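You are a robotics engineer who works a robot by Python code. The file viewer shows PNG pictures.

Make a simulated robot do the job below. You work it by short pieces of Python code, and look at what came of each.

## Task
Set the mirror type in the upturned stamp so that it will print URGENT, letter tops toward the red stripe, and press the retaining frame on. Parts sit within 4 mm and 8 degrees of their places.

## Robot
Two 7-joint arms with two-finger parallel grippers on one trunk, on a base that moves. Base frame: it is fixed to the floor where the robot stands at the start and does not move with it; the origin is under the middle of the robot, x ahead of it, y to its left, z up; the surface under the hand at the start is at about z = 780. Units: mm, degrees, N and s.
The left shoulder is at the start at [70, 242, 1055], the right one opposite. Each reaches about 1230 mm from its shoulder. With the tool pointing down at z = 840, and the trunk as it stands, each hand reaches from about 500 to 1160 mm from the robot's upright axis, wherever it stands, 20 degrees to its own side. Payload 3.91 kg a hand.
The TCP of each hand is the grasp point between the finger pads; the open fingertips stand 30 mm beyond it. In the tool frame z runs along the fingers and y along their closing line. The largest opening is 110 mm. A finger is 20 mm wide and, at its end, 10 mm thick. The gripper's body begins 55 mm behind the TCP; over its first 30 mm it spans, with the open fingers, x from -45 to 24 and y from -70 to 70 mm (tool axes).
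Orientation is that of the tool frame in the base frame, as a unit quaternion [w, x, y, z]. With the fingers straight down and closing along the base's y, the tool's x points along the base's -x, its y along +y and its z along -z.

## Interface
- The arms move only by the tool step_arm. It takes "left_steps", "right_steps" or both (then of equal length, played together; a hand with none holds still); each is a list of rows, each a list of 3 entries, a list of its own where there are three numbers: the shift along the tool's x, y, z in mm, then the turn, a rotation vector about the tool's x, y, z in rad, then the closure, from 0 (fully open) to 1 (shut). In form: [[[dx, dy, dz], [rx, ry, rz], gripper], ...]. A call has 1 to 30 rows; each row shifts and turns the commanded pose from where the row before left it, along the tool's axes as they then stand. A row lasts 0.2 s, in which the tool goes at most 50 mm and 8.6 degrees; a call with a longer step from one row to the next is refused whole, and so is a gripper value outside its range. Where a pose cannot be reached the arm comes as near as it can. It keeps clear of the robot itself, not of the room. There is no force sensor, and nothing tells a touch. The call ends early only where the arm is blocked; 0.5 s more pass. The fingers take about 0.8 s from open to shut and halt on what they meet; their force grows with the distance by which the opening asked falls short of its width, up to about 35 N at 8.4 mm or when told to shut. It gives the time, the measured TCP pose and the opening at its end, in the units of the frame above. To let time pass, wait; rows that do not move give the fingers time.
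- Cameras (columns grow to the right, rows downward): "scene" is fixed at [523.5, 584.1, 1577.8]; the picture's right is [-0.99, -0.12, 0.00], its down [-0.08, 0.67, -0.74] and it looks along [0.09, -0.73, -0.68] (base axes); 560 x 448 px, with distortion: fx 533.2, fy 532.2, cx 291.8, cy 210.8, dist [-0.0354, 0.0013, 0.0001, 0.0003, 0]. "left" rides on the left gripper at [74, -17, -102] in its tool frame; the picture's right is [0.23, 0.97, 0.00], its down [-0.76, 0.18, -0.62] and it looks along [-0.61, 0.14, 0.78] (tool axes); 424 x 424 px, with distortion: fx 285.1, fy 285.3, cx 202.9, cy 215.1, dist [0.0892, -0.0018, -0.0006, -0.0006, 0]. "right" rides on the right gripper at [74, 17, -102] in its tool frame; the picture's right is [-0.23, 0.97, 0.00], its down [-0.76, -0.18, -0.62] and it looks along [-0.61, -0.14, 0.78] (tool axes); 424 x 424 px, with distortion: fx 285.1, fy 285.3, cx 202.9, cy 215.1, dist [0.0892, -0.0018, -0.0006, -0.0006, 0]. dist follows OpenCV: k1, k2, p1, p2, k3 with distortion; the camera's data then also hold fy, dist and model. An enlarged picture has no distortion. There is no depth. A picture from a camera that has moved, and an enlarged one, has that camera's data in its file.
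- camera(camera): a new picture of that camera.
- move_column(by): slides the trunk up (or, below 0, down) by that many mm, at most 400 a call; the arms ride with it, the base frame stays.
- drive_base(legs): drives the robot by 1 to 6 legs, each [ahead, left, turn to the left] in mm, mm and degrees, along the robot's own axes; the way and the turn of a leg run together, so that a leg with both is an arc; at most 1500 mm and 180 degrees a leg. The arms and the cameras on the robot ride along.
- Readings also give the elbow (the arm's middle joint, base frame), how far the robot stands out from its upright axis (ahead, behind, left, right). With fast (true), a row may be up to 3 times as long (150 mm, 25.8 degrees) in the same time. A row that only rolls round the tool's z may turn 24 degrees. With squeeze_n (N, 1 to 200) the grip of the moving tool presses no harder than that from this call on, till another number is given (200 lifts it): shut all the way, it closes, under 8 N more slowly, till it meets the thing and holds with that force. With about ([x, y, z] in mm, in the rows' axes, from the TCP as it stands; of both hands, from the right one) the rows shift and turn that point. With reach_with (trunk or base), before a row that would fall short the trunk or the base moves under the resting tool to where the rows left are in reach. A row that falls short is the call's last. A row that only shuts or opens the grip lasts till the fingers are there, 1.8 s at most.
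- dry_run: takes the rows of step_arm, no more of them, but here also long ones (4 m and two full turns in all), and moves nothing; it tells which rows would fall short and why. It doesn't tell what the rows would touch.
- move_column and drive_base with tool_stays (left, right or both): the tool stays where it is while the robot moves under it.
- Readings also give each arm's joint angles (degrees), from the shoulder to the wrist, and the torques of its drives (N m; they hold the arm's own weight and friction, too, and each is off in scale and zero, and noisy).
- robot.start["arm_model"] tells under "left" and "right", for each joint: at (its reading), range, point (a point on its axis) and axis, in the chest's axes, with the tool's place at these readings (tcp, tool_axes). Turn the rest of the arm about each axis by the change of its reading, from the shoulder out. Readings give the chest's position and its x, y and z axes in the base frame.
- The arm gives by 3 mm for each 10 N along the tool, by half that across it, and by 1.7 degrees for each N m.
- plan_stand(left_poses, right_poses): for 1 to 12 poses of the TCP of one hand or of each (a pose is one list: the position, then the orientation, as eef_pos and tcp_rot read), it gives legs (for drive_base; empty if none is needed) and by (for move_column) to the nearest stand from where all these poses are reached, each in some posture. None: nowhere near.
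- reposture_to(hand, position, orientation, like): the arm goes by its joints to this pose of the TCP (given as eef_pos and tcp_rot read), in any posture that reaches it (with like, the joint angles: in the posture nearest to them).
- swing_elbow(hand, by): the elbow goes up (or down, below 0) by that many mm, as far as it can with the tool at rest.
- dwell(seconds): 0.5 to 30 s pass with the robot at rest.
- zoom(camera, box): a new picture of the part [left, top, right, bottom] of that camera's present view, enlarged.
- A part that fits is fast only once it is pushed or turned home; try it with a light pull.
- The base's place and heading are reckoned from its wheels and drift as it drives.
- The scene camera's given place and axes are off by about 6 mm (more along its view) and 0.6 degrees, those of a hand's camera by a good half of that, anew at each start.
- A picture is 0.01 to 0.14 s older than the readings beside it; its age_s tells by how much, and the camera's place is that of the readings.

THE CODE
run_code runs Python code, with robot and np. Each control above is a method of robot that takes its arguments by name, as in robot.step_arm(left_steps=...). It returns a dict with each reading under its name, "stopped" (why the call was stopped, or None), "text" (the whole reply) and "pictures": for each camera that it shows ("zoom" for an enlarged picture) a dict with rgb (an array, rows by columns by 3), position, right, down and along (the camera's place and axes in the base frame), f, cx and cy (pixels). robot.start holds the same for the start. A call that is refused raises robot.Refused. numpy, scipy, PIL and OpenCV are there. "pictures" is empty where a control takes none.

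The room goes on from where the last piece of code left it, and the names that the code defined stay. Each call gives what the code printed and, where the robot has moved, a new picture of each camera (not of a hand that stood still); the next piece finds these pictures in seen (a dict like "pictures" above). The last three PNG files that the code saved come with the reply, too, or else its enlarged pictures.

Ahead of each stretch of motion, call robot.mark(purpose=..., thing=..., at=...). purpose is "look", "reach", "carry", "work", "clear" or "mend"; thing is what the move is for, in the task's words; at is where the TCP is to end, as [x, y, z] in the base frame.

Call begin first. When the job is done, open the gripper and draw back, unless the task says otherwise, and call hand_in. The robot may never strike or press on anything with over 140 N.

Request:
begin()

```text
The code runs in /workdir/runs/start0.
time_s: 0.0
left_eef_pos: [875.7, 288.2, 1109.1]
left_tcp_rot: [-0.001, 0.0, 1.0, 0.0]
left_width: 110.0
left_joint angles: [98.3, 41.4, -74.9, 82.1, -86.8, 110.8, -137.9]
left_joint torques: [48.6, 3.76, 16.76, -4.36, -0.87, 0.7, -0.03]
left_elbow: [496.4, 572.0, 1127.4]
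right_eef_pos: [806.0, -298.4, 1154.7]
right_tcp_rot: [0.0, 0.0, 1.0, 0.0]
right_width: 110.1
right_joint angles: [99.4, 45.7, -70.7, 90.9, -82.8, 115.4, -132.2]
right_joint torques: [44.14, -10.13, 17.21, 3.58, 0.38, -0.16, 0.08]
right_elbow: [463.7, -602.1, 1132.1]
trunk travel left (down, up): [-500.0, 440.0]
robot x, y, heading: [2.5, -2.1, -0.1]
stands out: [942.0, 270.0, 666.0, 700.0]
chest position: [10.9, -1.9, 1053.2]
chest axes: [[0.9999, 0.0, -0.0108], [0.0, 1.0, 0.0002], [0.0108, -0.0002, 0.9999]]
at 0 s; pictures: scene, right, left
```

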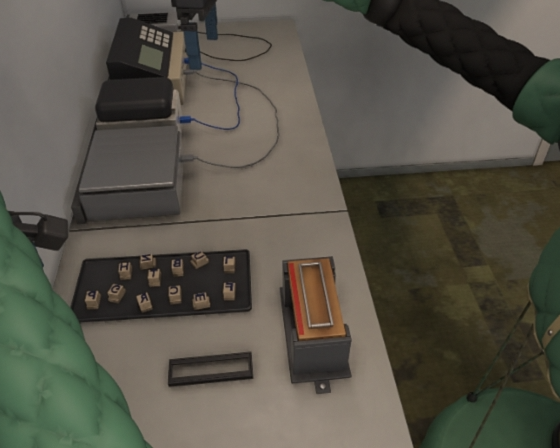

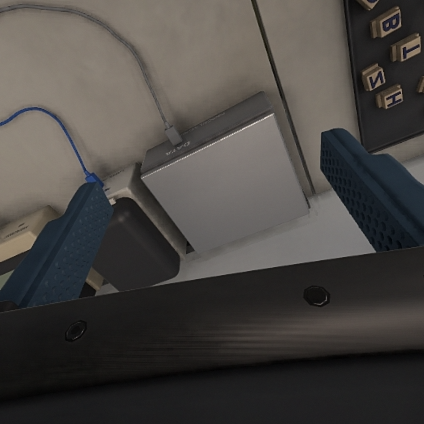

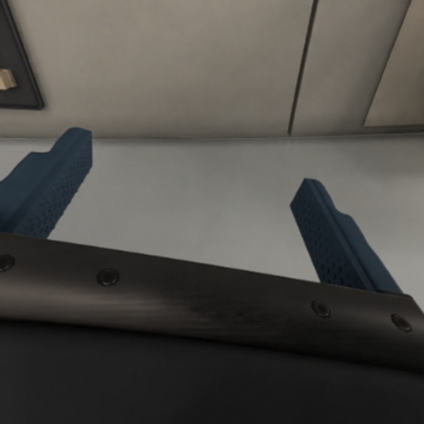

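```python
import numpy as np, cv2
from PIL import Image
print(robot.start.keys())
for k,v in robot.start['pictures'].items():
    print(k,{a:(b if a!='rgb' else b.shape) for a,b in v.items()})
print(robot.start['arm_model'])
z1=robot.zoom(camera='scene',box=[70,235,170,325])
z2=robot.zoom(camera='scene',box=[160,235,260,325])
z3=robot.zoom(camera='scene',box=[250,245,390,400])
print({a:(b if a!='rgb' else b.shape) for a,b in z1['pictures']['zoom'].items()})
print(z1['text'])
```

```text
dict_keys(['stopped', 'text', 'time_s', 'left_eef_pos', 'left_tcp_rot', 'left_width', 'left_joint angles', 'left_joint torques', 'left_elbow', 'right_eef_pos', 'right_tcp_rot', 'right_width', 'right_joint angles', 'right_joint torques', 'right_elbow', 'trunk travel left (down, up)', 'robot x, y, heading', 'stands out', 'chest position', 'chest axes', 'pictures', 'arm_model'])
scene {'position': array([ 523.5,  584.1, 1577.8]), 'right': array([-0.9925, -0.1226,  0.    ]), 'down': array([-0.0828,  0.6707, -0.7371]), 'along': array([ 0.0903, -0.7315, -0.6758]), 'f': 533.2, 'cx': 291.8, 'cy': 210.8, 'fy': 532.2, 'dist': array([-0.0354,  0.0013,  0.0001,  0.0003,  0.    ]), 'model': 'radial', 'age_s': 0.029, 'rgb': (448, 560, 3)}
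right {'position': array([ 732.3, -279.7, 1257. ]), 'right': array([ 0.2277,  0.9738, -0.0018]), 'down': array([ 0.7611, -0.1769,  0.6241]), 'along': array([ 0.6073, -0.1435, -0.7814]), 'f': 285.1, 'cx': 202.9, 'cy': 215.1, 'fy': 285.3, 'dist': array([ 0.0892, -0.0018, -0.0006, -0.0006,  0.    ]), 'model': 'radial', 'age_s': 0.016, 'rgb': (424, 424, 3)}
left {'position': array([ 802.7,  270.8, 1211. ]), 'right': array([-0.2276,  0.9737,  0.0023]), 'down': array([0.7634, 0.177 , 0.6212]), 'along': array([ 0.6046,  0.1432, -0.7836]), 'f': 285.1, 'cx': 202.9, 'cy': 215.1, 'fy': 285.3, 'dist': array([ 0.0892, -0.0018, -0.0006, -0.0006,  0.    ]), 'model': 'radial', 'age_s': 0.033, 'rgb': (424, 424, 3)}
{'left': {'at': [98.3, 41.39, -74.91, 82.12, -86.79, 110.79, -137.91], 'range': [[-66.0, 170.0], [-23.0, 147.0], [-147.0, 147.0], [2.0, 144.0], [-164.0, 164.0], [-115.0, 115.0], [-172.0, 172.0]], 'point': [[58.6, 156.1, 1.4], [58.6, 242.7, 1.3], [178.9, 350.0, 20.2], [481.4, 573.4, 77.4], [615.3, 501.3, 138.7], [848.3, 288.5, 264.0], [849.4, 288.6, 209.0]], 'axis': [[0.0, -1.0, 0.0002], [-0.155, 0.0002, 0.9879], [-0.7412, -0.6612, -0.1161], [0.3197, -0.1955, -0.9271], [-0.6864, 0.6267, -0.3689], [0.6701, 0.7422, 0.0141], [-0.0206, -0.0004, 0.9998]], 'slides': [False, False, False, False, False, False, False], 'tcp': [852.2, 288.6, 74.0], 'tool_axes': [[-0.9998, -0.0001, -0.0206], [-0.0001, 1.0, 0.0004], [0.0206, 0.0004, -0.9998]]}, 'right': {'at': [99.43, 45.75, -70.73, 90.86, -82.79, 115.4, -132.21], 'range': [[-66.0, 170.0], [-23.0, 147.0], [-147.0, 147.0], [2.0, 144.0], [-164.0, 164.0], [-115.0, 115.0], [-172.0, 172.0]], 'point': [[58.6, -155.7, 1.4], [58.6, -242.3, 1.4], [170.1, -358.5, 21.2], [452.8, -605.2, 83.8], [574.1, -524.5, 159.0], [777.1, -297.2, 308.7], [778.2, -297.3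, 253.7]], 'axis': [[0.0, -1.0, 0.0002], [0.1744, -0.0002, -0.9847], [0.6871, -0.7163, 0.1218], [-0.3974, -0.2301, 0.8883], [0.5979, 0.6694, 0.4409], [-0.7405, 0.6718, -0.0159], [0.0208, -0.0008, -0.9998]], 'slides': [False, False, False, False, False, False, False], 'tcp': [781.0, -297.4, 118.7], 'tool_axes': [[-0.9998, -0.0001, -0.0208], [-0.0001, 1.0, -0.0008], [0.0208, -0.0008, -0.9998]]}}
{'position': array([ 523.5,  584.1, 1577.8]), 'right': array([-0.9925, -0.1226,  0.    ]), 'down': array([-0.0828,  0.6707, -0.7371]), 'along': array([ 0.0903, -0.7315, -0.6758]), 'f': 2608.9, 'cx': 1125.6, 'cy': -119.0, 'age_s': 0.029, 'rgb': (445, 560, 3)}
4.89 times; it has an f, cx and cy of its own
at 0 s; pictures: 002_zoom.png, 003_zoom.png, 004_zoom.png
```

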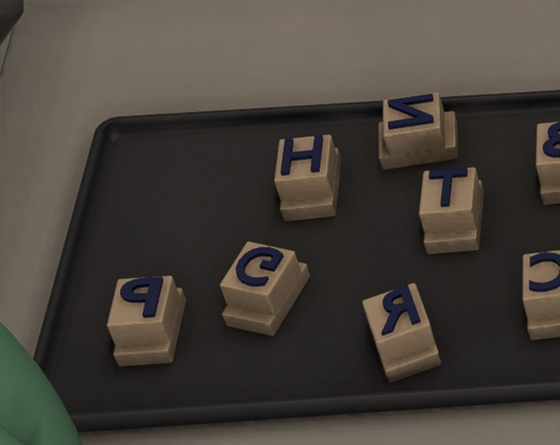

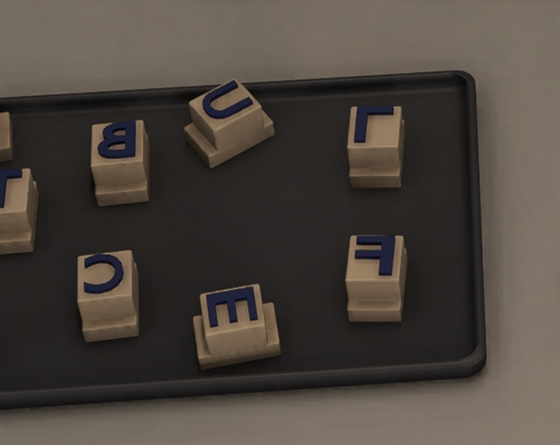

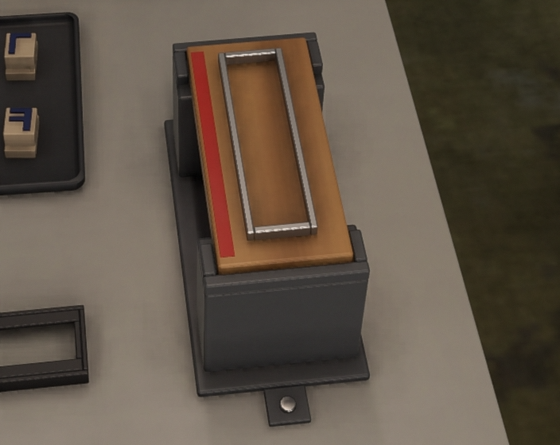

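```python
from scipy.spatial.transform import Rotation as Rot
def ray(p,u,v):
    if 'dist' in p and p.get('dist') is not None and np.any(p['dist']):
        K=np.array([[p['f'],0,p['cx']],[0,p.get('fy',p['f']),p['cy']],[0,0,1]])
        x,y=cv2.undistortPoints(np.array([[[u,v]]],float),K,np.array(p['dist']))[0,0]
    else:
        x=(u-p['cx'])/p['f']; y=(v-p['cy'])/p.get('fy',p['f'])
    d=x*p['right']+y*p['down']+p['along']
    return np.array(p['position']),d/np.linalg.norm(d)
def onz(p,u,v,z):
    o,d=ray(p,u,v); return o+d*(z-o[2])/d[2]
def proj(p,P):
    P=np.atleast_2d(np.array(P,float))-p['position']
    M=np.array([p['right'],p['down'],p['along']])
    c=P@np.linalg.inv(M)
    x=c[:,0]/c[:,2]; y=c[:,1]/c[:,2]
    if 'dist' in p and p.get('dist') is not None:
        k1,k2,p1,p2,k3=p['dist']; r2=x*x+y*y; s=1+k1*r2+k2*r2*r2+k3*r2**3
        x,y=x*s+2*p1*x*y+p2*(r2+2*x*x), y*s+p1*(r2+2*y*y)+2*p2*x*y
    return np.stack([x*p['f']+p['cx'],y*p.get('fy',p['f'])+p['cy']],1)
def Z(cam,box):
    return robot.zoom(camera=cam,box=[float(b) for b in box])['pictures']['zoom']
def save(p,name,s=2,g=1.0):
    a=p['rgb'] if isinstance(p,dict) else p
    a=(255*(a/255.)**g).astype(np.uint8)
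    Image.fromarray(cv2.resize(a,None,fx=s,fy=s,interpolation=cv2.INTER_CUBIC)).save(name)
zf=Z('scene',[160,330,260,410]); save(zf,'frame.png',2,0.6)
zs1=Z('scene',[270,245,360,317]); save(zs1,'st1.png',2,0.8)
zs2=Z('scene',[275,300,365,372]); save(zs2,'st2.png',2,0.8)
S=robot.start['pictures']['scene']
for n,(u,v) in dict(tray1=(250,250),tray2=(252,311),tray3=(84,259),tray4=(72,321),fr1=(168,386),fr2=(253,379),stb=(291,383),stb2=(351,377),edge=(349,211),edge2=(413,447)).items():
    print(n,onz(S,u,v,780).round(1))
```

```text
tray1 [ 700.6 -150.7  780. ]
tray2 [6.693e+02 6.000e-01 7.800e+02]
tray3 [1030.3  -84.2  780. ]
tray4 [990.3  64.2 780. ]
fr1 [779.1 167.1 780. ]
fr2 [643.3 137.  780. ]
stb [580.1 136.4 780. ]
stb2 [482.8 113.5 780. ]
edge [ 504.3 -294.3  780. ]
edge2 [385.3 219.7 780. ]
at 0 s; pictures: frame.png, st1.png, st2.png
```

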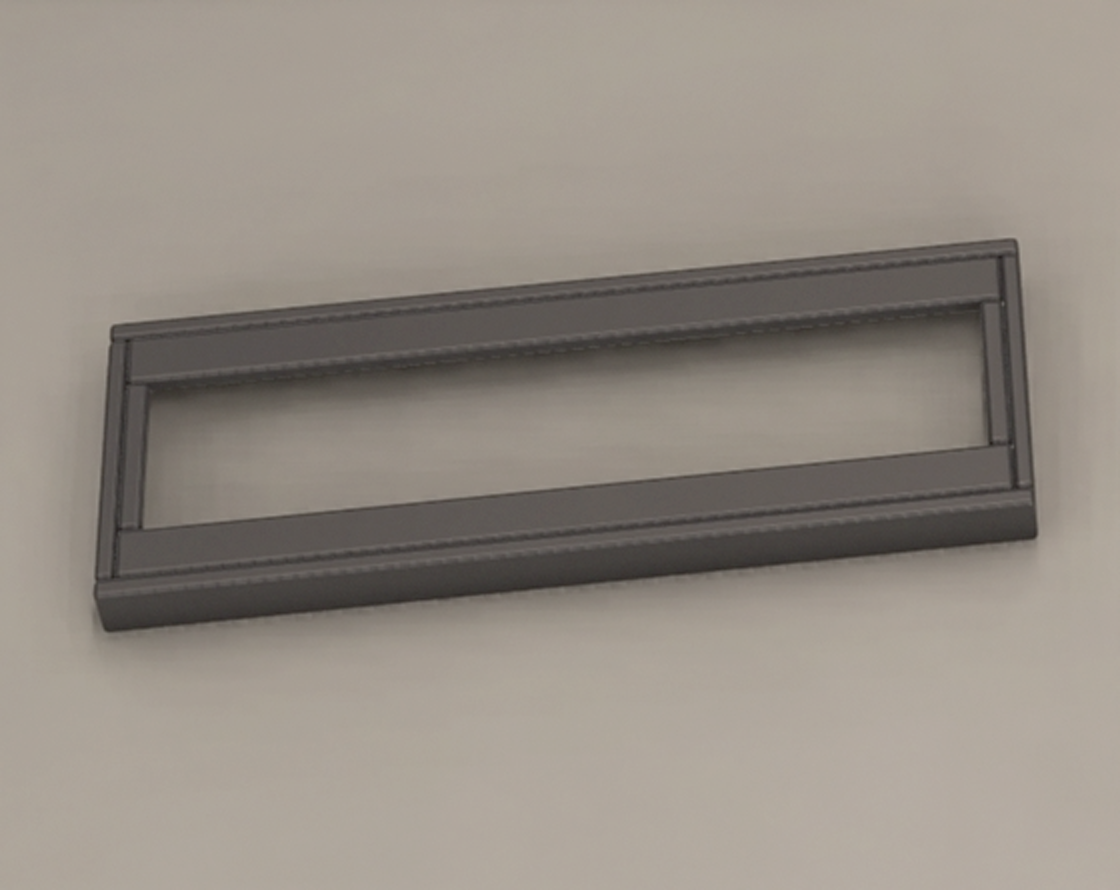

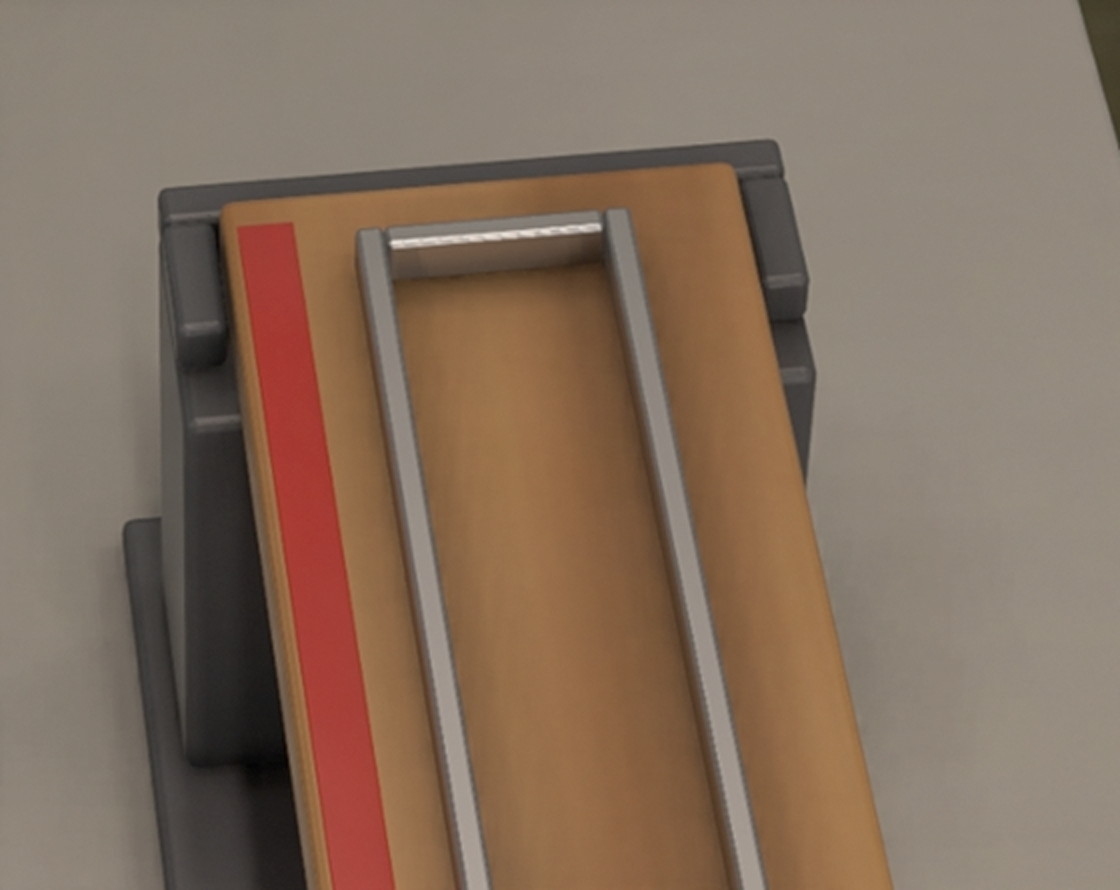

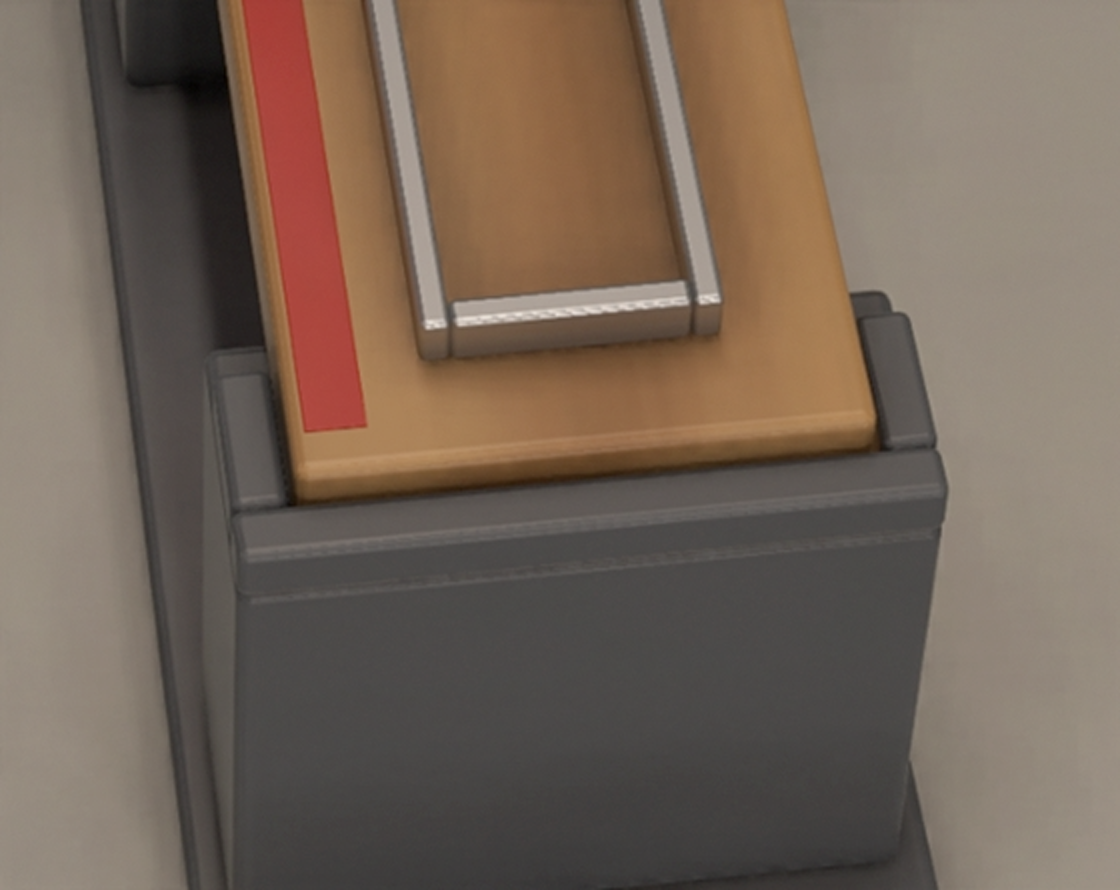

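```python
zr=Z('right',[345,0,424,130]); save(zr,'r1.png',2,0.7)
za=Z('scene',[80,245,170,317]); save(za,'ta.png',2,0.7)
zb=Z('scene',[155,243,245,315]); save(zb,'tb.png',2,0.7)
print({a:(b if a!='rgb' else b.shape) for a,b in zr.items()})
```

```text
{'position': array([ 732.3, -279.7, 1257. ]), 'right': array([ 0.2277,  0.9738, -0.0018]), 'down': array([ 0.7611, -0.1769,  0.6241]), 'along': array([ 0.6073, -0.1435, -0.7814]), 'f': 995.9, 'cx': -317.9, 'cy': 705.4, 'age_s': 0.016, 'rgb': (424, 424, 3)}
at 0 s; pictures: r1.png, ta.png, tb.png
```

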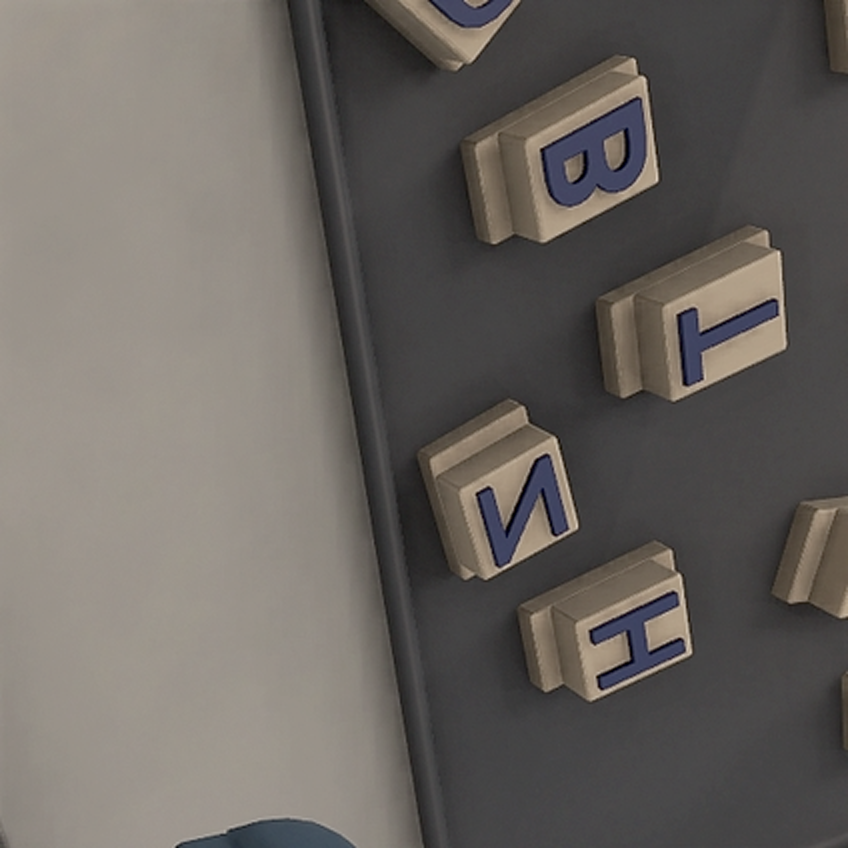

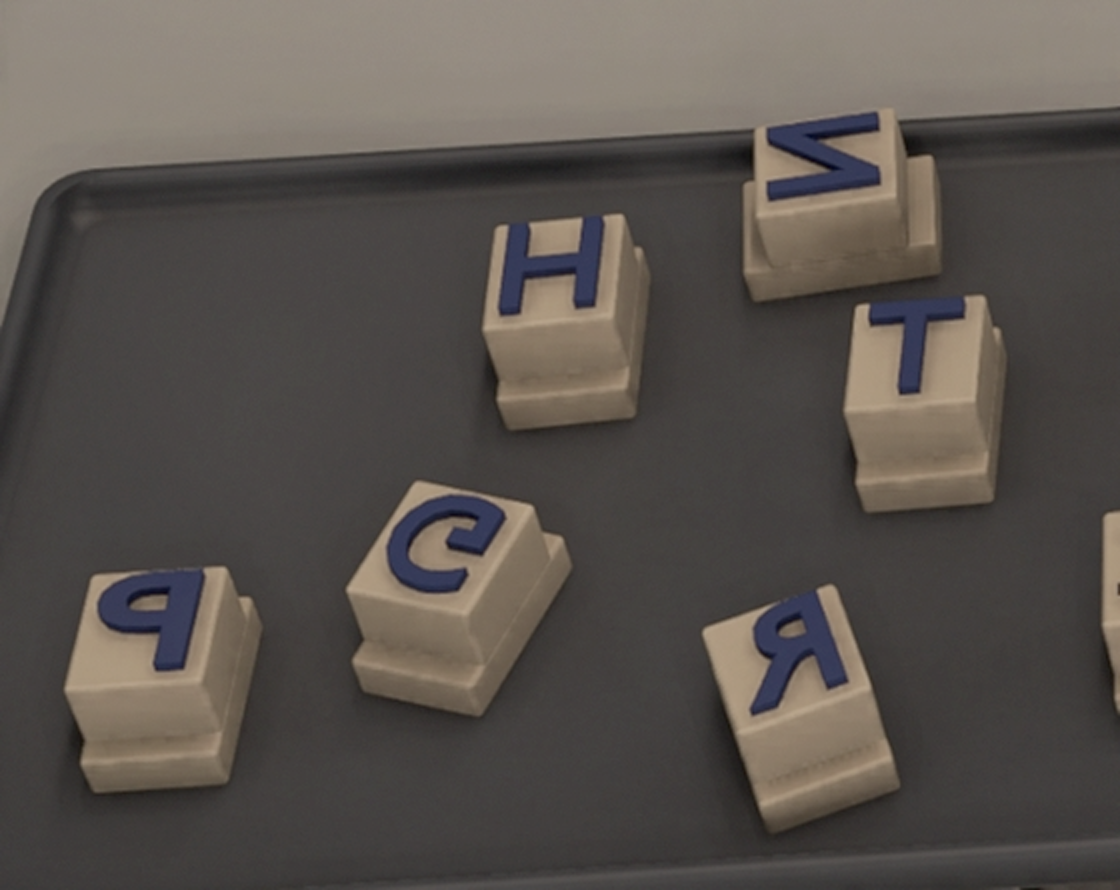

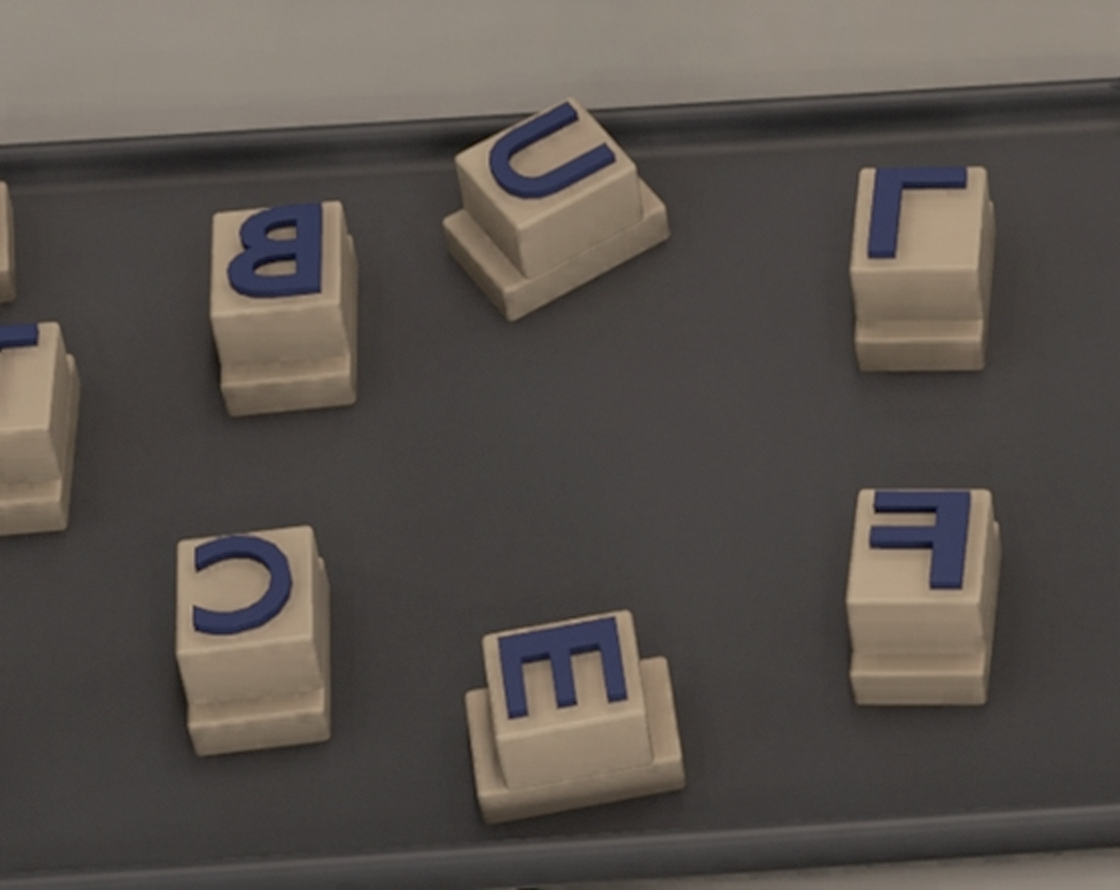

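```python
def tri(*obs):
    A=np.zeros((3,3)); b=np.zeros(3); L=[]
    for p,u,v in obs:
        o,d=ray(p,u,v); M=np.eye(3)-np.outer(d,d); A+=M; b+=M@o; L.append((o,M))
    X=np.linalg.solve(A,b)
    return X,[round(float(np.linalg.norm(M@(X-o))),2) for o,M in L]
h=lambda u,v:((u-0.5)/2,(v-0.5)/2)
for a,b in [((857,305),(675,400)),((987,296),(664,303)),((981,396),(781,251)),((845,408),(787,347)),
            ((495,226),(591,700)),((625,214),(577,620)),((484,327),(692,652)),((615,316),(683,572)),((508,429),(None,None)),((994,502),(768,227))]:
    if b[0] is None: continue
    X,e=tri((za,*h(*a)),(zr,*h(*b))); print(X.round(1),e)
def ortho(p,x0,x1,y0,y1,z,s=3):
    # image: up=+x, left=+y
    xs=np.arange(x1,x0,-1/s); ys=np.arange(y1,y0,-1/s)
    X,Y=np.meshgrid(xs,ys,indexing='ij')
    uv=proj(p,np.stack([X.ravel(),Y.ravel(),np.full(X.size,z)],1)).astype(np.float32)
    return cv2.remap(p['rgb'],uv[:,0].reshape(X.shape),uv[:,1].reshape(X.shape),cv2.INTER_CUBIC)
zall=Z('scene',[65,230,365,410])
save(ortho(zall,450,1050,-200,220,800,2),'o.png',1,0.7)
```

```text
[877.7 -44.8 815.1] [3.43, 3.43]
[858.8 -49.5 814.4] [3.59, 3.59]
[853.8 -29.4 815. ] [4.05, 4.05]
[872.8 -24.6 814.9] [3.24, 3.24]
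[937.8 -52.8 816.2] [2.78, 2.78]
[918.9 -58.1 815.8] [2.99, 2.99]
[932.  -32.9 815.9] [2.67, 2.67]
[913.4 -37.7 815.7] [3.16, 3.16]
[853.2 -23.  797.6] [4.48, 4.48]
at 0 s; pictures: o.png
```

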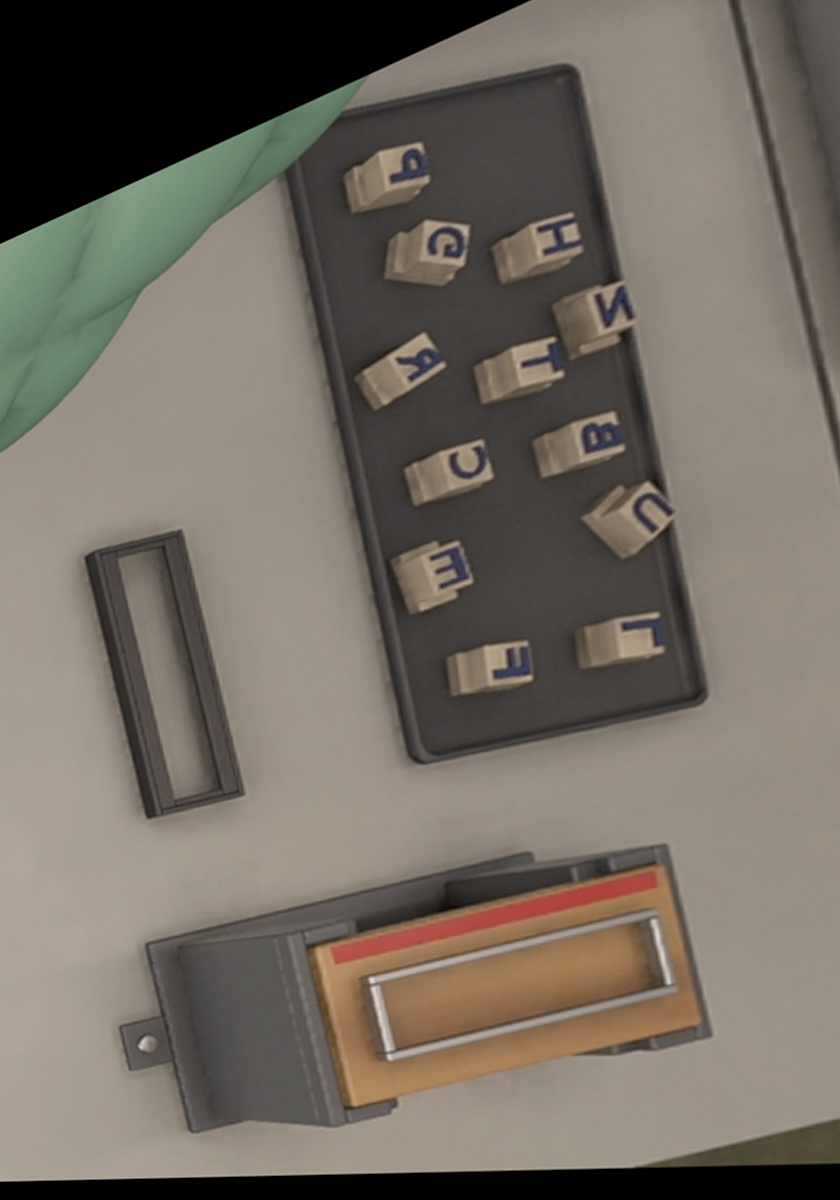

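```python
from scipy.optimize import least_squares
# top-face corners in order: top-left, top-right, bottom-right, bottom-left as seen with the letter upright
cor={'T':(za,[(857,305),(987,296),(981,396),(845,408)]),
'H':(za,[(495,226),(625,214),(615,316),(484,327)]),
'N':(za,[(757,203),(756,125),(893,110),(903,190)]),
'G':(za,[(469,614),(348,590),(417,481),(534,504)]),
'R':(za,[(703,630),(833,586),(868,686),(737,733)]),
'P':(za,[(92,575),(225,567),(206,680),(67,690)]),
'B':(zb,[(214,213),(342,201),(341,302),(212,316)]),
'U':(zb,[(573,99),(636,167),(518,229),(456,158)]),
'E':(zb,[(495,729),(484,636),(631,610),(644,704)]),
'C':(zb,[(178,541),(312,526),(314,635),(179,652)]),
'F':(zb,[(859,490),(991,489),(982,601),(848,599)]),
'L':(zb,[(980,268),(852,267),(860,169),(987,168)])}
P0={}
for k,(p,c) in cor.items():
    X=np.array([onz(p,*h(*q),805) for q in c])
    up=(X[0]+X[1]-X[2]-X[3])/2; rt=(X[1]+X[2]-X[0]-X[3])/2
    th=np.degrees(np.arctan2(up[1]+rt[0],up[0]-rt[1]))
    P0[k]=(X.mean(0),th)
    print(k,X.mean(0).round(1),round(th,1),np.linalg.norm(up).round(1),np.linalg.norm(rt).round(1))
def height(p,bot,top,z):
    B=onz(p,*h(*bot),z); o,d=ray(p,*h(*top))
    t=((B-o)[:2]@d[:2])/(d[:2]@d[:2]); X=o+t*d
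    return B.round(1),X.round(1)
print(height(zs2,(897,858),(945,490),786))
print(height(zs2,(715,333),(718,298),870))
print(height(zb,(985,703),(988,671),783), height(zb,(980,652),(982,601),790))
print(height(zf,(105,631),(96,592),780),height(zf,(1036,537),(1033,497),780))
for z in (870,880):
    X=np.array([onz(zs1,*h(358,231),z),onz(zs1,*h(628,209),z),onz(zs2,*h(721,300),z),onz(zs2,*h(421,327),z)])
    print(X.round(1),X.mean(0),np.linalg.norm(X-np.roll(X,1,0),axis=1))
X=np.array([onz(zf,*h(*q),789) for q in [(111,325),(1017,239),(1033,497),(96,592)]]);print(X.round(1),X.mean(0),np.linalg.norm(X-np.roll(X,1,0),axis=1))
X=np.array([onz(zf,*h(*q),789) for q in [(147,383),(984,301),(991,446),(141,529)]]);print(X.round(1),X.mean(0),np.linalg.norm(X-np.roll(X,1,0),axis=1))
```

```text
T [866.2 -44.4 805. ] -76.4 20.8 20.4
H [928.  -53.5 805. ] -75.1 21.4 20.1
N [893.3 -82.1 805. ] 17.7 22.2 17.6
G [925.3   1.9 805. ] 83.8 21.6 19.6
R [867.  16. 805.] -57.4 20.9 19.6
P [963.3  22.1 805. ] -76.9 21.6 19.9
B [829.1 -74.  805. ] -74.8 21.7 20.0
U [792.1 -98.9 805. ] -135.1 21.5 19.2
E [7.64e+02 1.00e-01 8.05e+02] 19.7 21.9 17.9
C [815.2  -9.  805. ] -73.6 21.3 19.9
F [716.5 -29.7 805. ] -82.6 21.4 20.1
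L [730.4 -94.7 805. ] 97.9 21.1 20.2
(array([489.8, 103.6, 786. ]), array([489.8, 103.6, 872.8]))
(array([520.2,  81.6, 870. ]), array([520.2,  81.6, 877.6]))
(array([705.8, -18.1, 783. ]), array([704.8, -18.4, 790.5])) (array([706.9, -22.2, 790. ]), array([705.7, -22.6, 801.9]))
(array([777.7, 168.1, 780. ]), array([777.4, 167.9, 790.9])) (array([643.3, 136.1, 780. ]), array([643.2, 136. , 791.4]))
[[589.1 -45.6 870. ]
 [550.9 -54.6 870. ]
 [519.8  76.4 870. ]
 [558.   85.3 870. ]] [554.45327552  15.35619534 870.        ] [134.59640704  39.23697062 134.6480216   39.3010894 ]
[[588.2 -36.7 880. ]
 [550.5 -45.6 880. ]
 [519.8  83.5 880. ]
 [557.5  92.4 880. ]] [554.01595882  23.3915698  880.        ] [132.69479067  38.68261953 132.745676    38.74583241]
[[788.8 123.3 789. ]
 [653.8  91.3 789. ]
 [643.6 134.7 789. ]
 [778.  166.9 789. ]] [716.05776017 129.04728048 789.        ] [ 44.97697253 138.75289416  44.53159923 138.27407092]
[[780.5 132.3 789. ]
 [656.9 102.7 789. ]
 [651.3 127.1 789. ]
 [774.4 156.1 789. ]] [715.77662333 129.56470875 789.        ] [ 24.63102772 127.08887002  24.96305826 126.43765774]
at 0 s; pictures: none, as the robot has not moved
```

```python
R0=np.diag([-1.,1,-1])
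def Ry(psi,tilt=0): return Rot.from_euler('z',psi,degrees=True).as_matrix()@R0@Rot.from_euler('y',tilt,degrees=True).as_matrix()
def q2R(q): return Rot.from_quat([q[1],q[2],q[3],q[0]]).as_matrix()
def R2q(R): q=Rot.from_matrix(R).as_quat(); return [float(q[3]),float(q[0]),float(q[1]),float(q[2])]
def yaw(R): return np.degrees(np.arctan2(R[1,1]-0,R[0,1]))-90
def rows_from(poses,p,R):
    rows=[]
    for (P,Rn,g) in poses:
        d=R.T@(np.array(P)-p); rv=Rot.from_matrix(R.T@Rn).as_rotvec()
        rows.append([[float(x) for x in d],[float(x) for x in rv],float(g)]); p=np.array(P,float); R=Rn
    return rows
st=robot.start
def dry(hand,wps):
    p=np.array(st[hand+'_eef_pos']);R=q2R(st[hand+'_tcp_rot'])
    r=robot.dry_run(**{hand+'_steps':rows_from([(P,Ry(a),0.5) for P,a in wps],p,R)})
    return r
r=dry('right',[([790,-150,950],-110),([792,-99,900],-225),([792,-99,825],-225),([792,-99,950],-200),([565,-22,950],-77),([565,-22,915],-77),([543,76,915],-77),([543,76,960],-77),([925,2,900],-6),([925,2,825],-6),([867,16,825],-147),([716,129,815],-167)])
print(r['text'])
r=dry('left',[([792,-99,900],-45),([792,-99,825],-45),([792,-99,950],-20),([565,-22,950],103),([565,-22,915],103),([543,76,915],103),([543,76,960],103),([925,2,900],174),([925,2,825],174),([867,16,825],33),([716,129,815],13)])
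print(r['text'])
```

```text
every row is in reach
every row is in reach
at 0 s; pictures: scene
```

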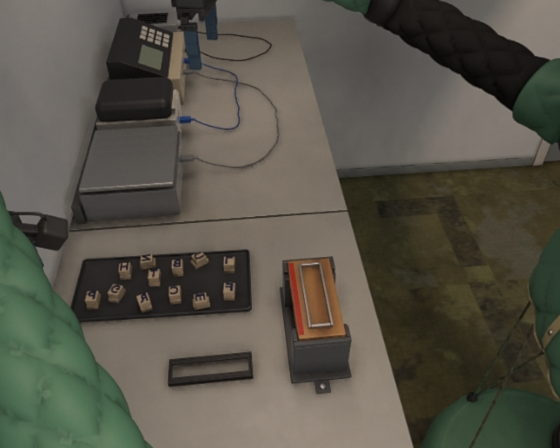

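```python
def overlay(p,segs,s=2,g=0.7,col=(0,255,0),pts=None):
    a=(255*(p['rgb']/255.)**g).astype(np.uint8)
    a=cv2.resize(a,None,fx=s,fy=s,interpolation=cv2.INTER_CUBIC)
    for A,B in segs:
        uv=(proj(p,[A,B])+0.5)*s-0.5
        if np.abs(uv).max()>1e5: continue
        cv2.line(a,tuple(int(x) for x in np.round(uv[0]*16)),tuple(int(x) for x in np.round(uv[1]*16)),col,1,cv2.LINE_AA,4)
    return a
def loop(X): return [(X[i],X[(i+1)%len(X)]) for i in range(len(X))]
def finger_segs(p,R,w):
    segs=[]
    for sg in (1,-1):
        X=[p+R@np.array(q) for q in [(10,sg*w/2,-10),(10,sg*w/2,30),(-10,sg*w/2,30),(-10,sg*w/2,-10)]]
        segs+=loop(X)
    return segs
pR=np.array(st['right_eef_pos']);RR=q2R(st['right_tcp_rot'])
print(RR.T@(st['pictures']['right']['position']-pR))
f1=Z('right',[40,160,140,260]); f2=Z('right',[300,115,400,215])
Image.fromarray(overlay(f1,finger_segs(pR,RR,110.1),g=0.5)).save('f1.png')
Image.fromarray(overlay(f2,finger_segs(pR,RR,110.1),g=0.5)).save('f2.png')
f3=Z('scene',[160,0,240,80]);Image.fromarray(overlay(f3,finger_segs(pR,RR,110.1),g=0.5)).save('f3.png')
```

```text
[  73.7   18.7 -102.3]
at 0 s; pictures: f1.png, f2.png, f3.png
```

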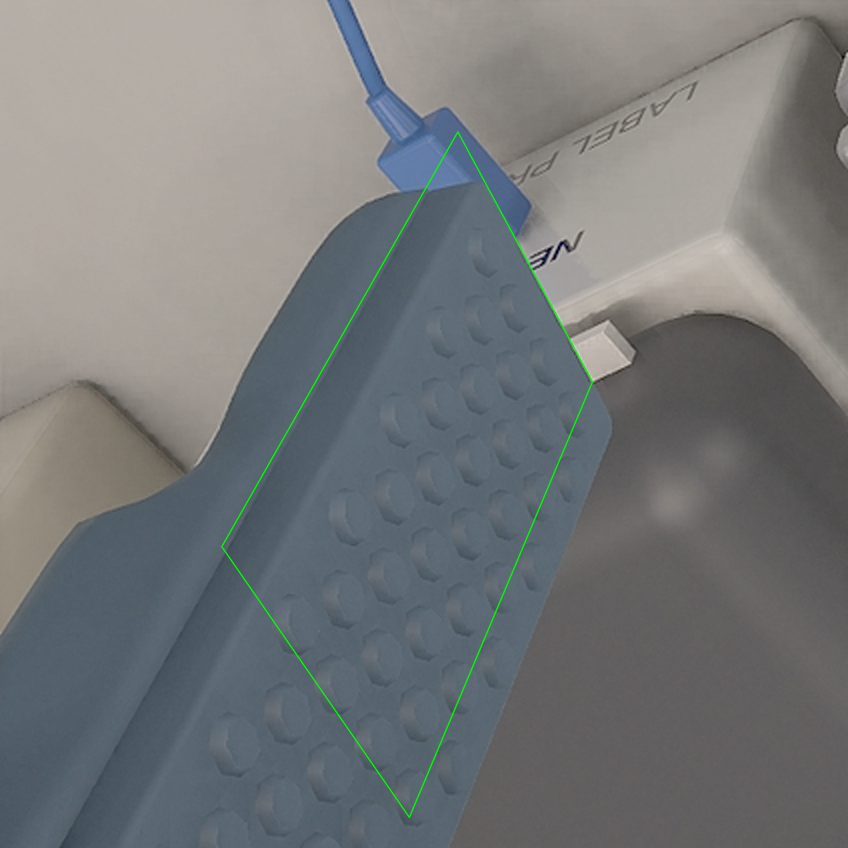

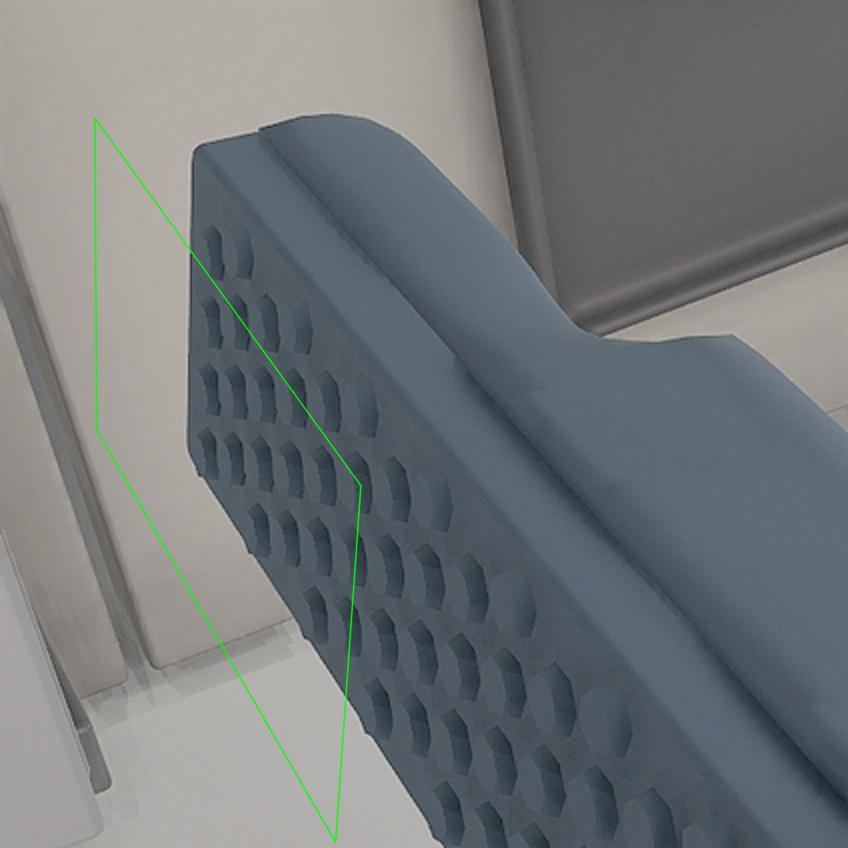

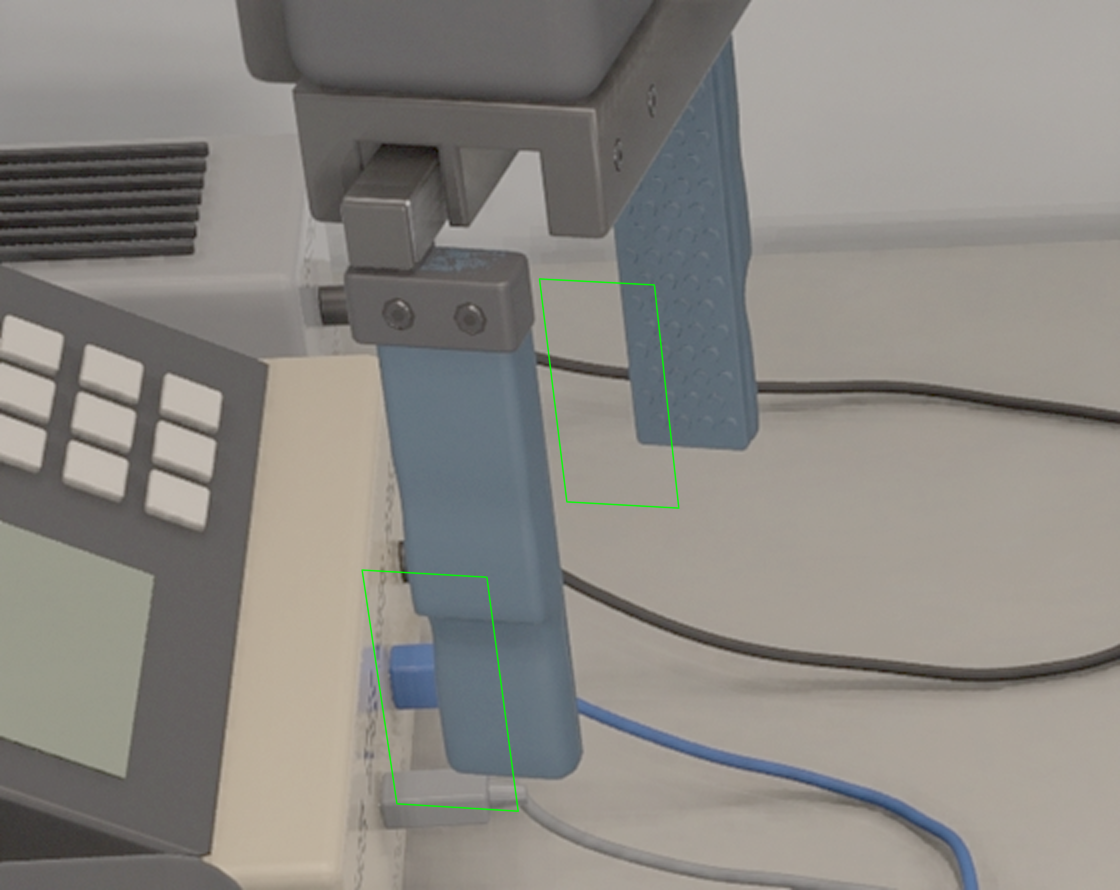

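```python
from scipy.interpolate import CubicSpline, PchipInterpolator
cmd=dict(p=np.array(st['right_eef_pos'],float),psi=0.0,g=0.0,R=Ry(0))
G=lambda w:1-w/110.
last=st; LOG=[]
def seg(p0,psi0,g0,wps,v=40.,wmax=7.8,nmin=2,gfrac=(0,1)):
    """smooth path through waypoints [(p,psi)], eased at both ends; returns [(p,psi)]"""
    pts=np.array([[*p0,psi0]]+[[*w[0],w[1]] for w in wps],float)
    d=np.diff(pts,axis=0); c=np.maximum(np.linalg.norm(d[:,:3],axis=1)/v,np.abs(d[:,3])/wmax)+1e-6
    s=np.r_[0,np.cumsum(c)]; f=PchipInterpolator(s,pts) if len(pts)>2 else (lambda t:pts[0]+np.outer(np.array(t)/s[-1],d[0]))
    n=max(nmin,int(np.ceil(s[-1])))
    while True:
        w=np.ones(n); ramp=[0.4,0.75]
        for i,r in enumerate(ramp):
            if i<n: w[i]=min(w[i],r); w[-1-i]=min(w[-1-i],r)
        t=np.cumsum(w)/w.sum()*s[-1]; X=f(t); D=np.diff(np.vstack([pts[0],X]),axis=0)
        if np.linalg.norm(D[:,:3],axis=1).max()<=v*1.15 and np.abs(D[:,3]).max()<=wmax*1.08: break
        n+=1
    return [(x[:3],x[3]) for x in X]
def play(poses,**kw):
    """poses: [(p,psi,g)]"""
    global last
    out=None
    for i in range(0,len(poses),30):
        ch=poses[i:i+30]
        rows=rows_from([(p,Ry(a),g) for p,a,g in ch],cmd['p'],cmd['R'])
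        out=robot.step_arm(right_steps=rows,**kw)
        cmd.update(p=np.array(ch[-1][0],float),psi=ch[-1][1],g=ch[-1][2],R=Ry(ch[-1][1])); last=out
        if out['stopped']: print('STOPPED',out['stopped'],out['text']); break
    report(); return out
def report():
    R=q2R(last['right_tcp_rot']); e=np.degrees(Rot.from_matrix(R@cmd['R'].T).as_rotvec())
    print('t',last['time_s'],'pos',last['right_eef_pos'],'err',(np.array(last['right_eef_pos'])-cmd['p']).round(2),'rot err',e.round(2),'w',last['right_width'],'q',last['right_joint angles'],'chest',last['chest position'],'base',last['robot x, y, heading'])
def path(wps,g,g0=None,start=None,**kw):
    p0,a0=(cmd['p'],cmd['psi']) if start is None else start[:2]
    X=seg(p0,a0,0,wps,**kw); g0=g if g0 is None else g0
    return [(p,a,g0+(g-g0)*min(1,(i+1)/max(1,len(X)*0.7))) for i,(p,a) in enumerate(X)]
VIEW={}
VIEW['start']=dict(read=st,full=st['pictures']['right'],zooms=[zr,f1,f2])
robot.mark(purpose='reach',thing='type piece T',at=[866,-44,825])
P=path([([858,-62,945],-152)],G(32),0.0)
print(len(P))
r=play(P)
c=r['pictures']['right']; print({a:(b if a!='rgb' else b.shape) for a,b in c.items()})
print(q2R(r['right_tcp_rot']).T@(c['position']-np.array(r['right_eef_pos'])), r['right_tcp_rot'])
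```

```text
20
t 5.2 pos [857.1, -61.6, 945.1] err [-0.9  0.4  0.1] rot err [-0.03  0.11 -0.09] w 32.0 q [104.5, 28.2, -101.3, 87.9, -77.5, 86.0, 30.1] chest [13.2, 1.5, 1052.9] base [2.5, -2.1, -0.1]
Traceback (most recent call last):
  File "code8", line 44, in <module>
    c=r['pictures']['right']; print({a:(b if a!='rgb' else b.shape) for a,b in c.items()})
      ~~~~~~~~~~~~~^^^^^^^^^
KeyError: 'right'
at 5 s; pictures: scene, right
```

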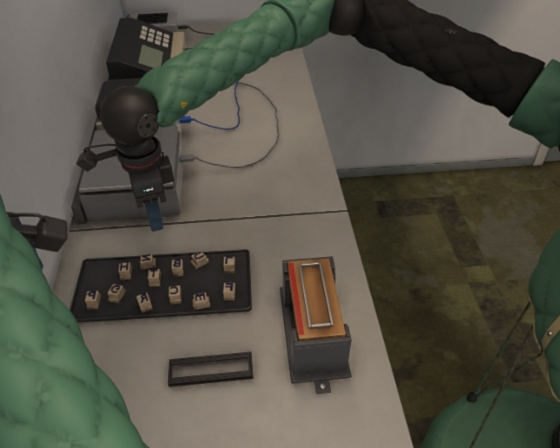

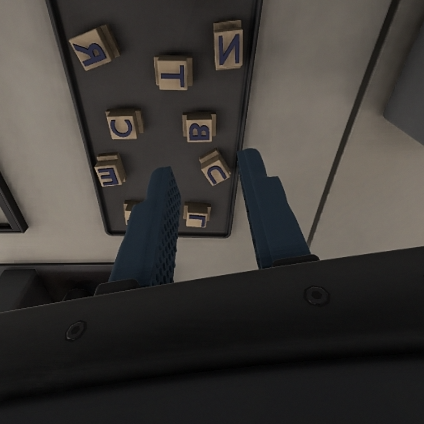

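```python
c=seen['right']; print({a:(b if a!='rgb' else b.shape) for a,b in c.items()})
def relcam(c,r):
    R=q2R(r['right_tcp_rot']); return (R.T@(c['position']-np.array(r['right_eef_pos']))).round(2), (np.array([c['right'],c['down'],c['along']])@R).round(4)
print(relcam(c,r), r['right_tcp_rot']); print(relcam(st['pictures']['right'],st))
v1a=Z('right',[135,5,265,135]); v1b=Z('right',[60,15,200,155]); v1c=Z('right',[140,100,290,250])
VIEW['v1']=dict(read=r,full=c,zooms=[v1a,v1b,v1c])
save(v1a,'a.png',2,0.7);save(v1b,'b.png',2,0.7);save(v1c,'c.png',2,0.6)
sc1=Z('scene',[115,165,195,245])
```

```text
{'position': array([ 931.3,  -40.8, 1047.1]), 'right': array([ 0.2546, -0.9671,  0.0015]), 'down': array([-0.7555, -0.198 ,  0.6245]), 'along': array([-0.6036, -0.1601, -0.7811]), 'f': 285.1, 'cx': 202.9, 'cy': 215.1, 'fy': 285.3, 'dist': array([ 0.0892, -0.0018, -0.0006, -0.0006,  0.    ]), 'model': 'radial', 'age_s': 0.041, 'rgb': (424, 424, 3)}
(array([  75.11,   16.3 , -102.15]), array([[-0.2276,  0.9738, -0.0015],
       [-0.7615, -0.1789, -0.6229],
       [-0.6068, -0.1406,  0.7823]])) [0.0, 0.97, 0.241, -0.001]
(array([  73.7,   18.7, -102.3]), array([[-0.2277,  0.9738,  0.0018],
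       [-0.7611, -0.1769, -0.6241],
       [-0.6073, -0.1435,  0.7814]]))
at 5 s; pictures: a.png, b.png, c.png
```

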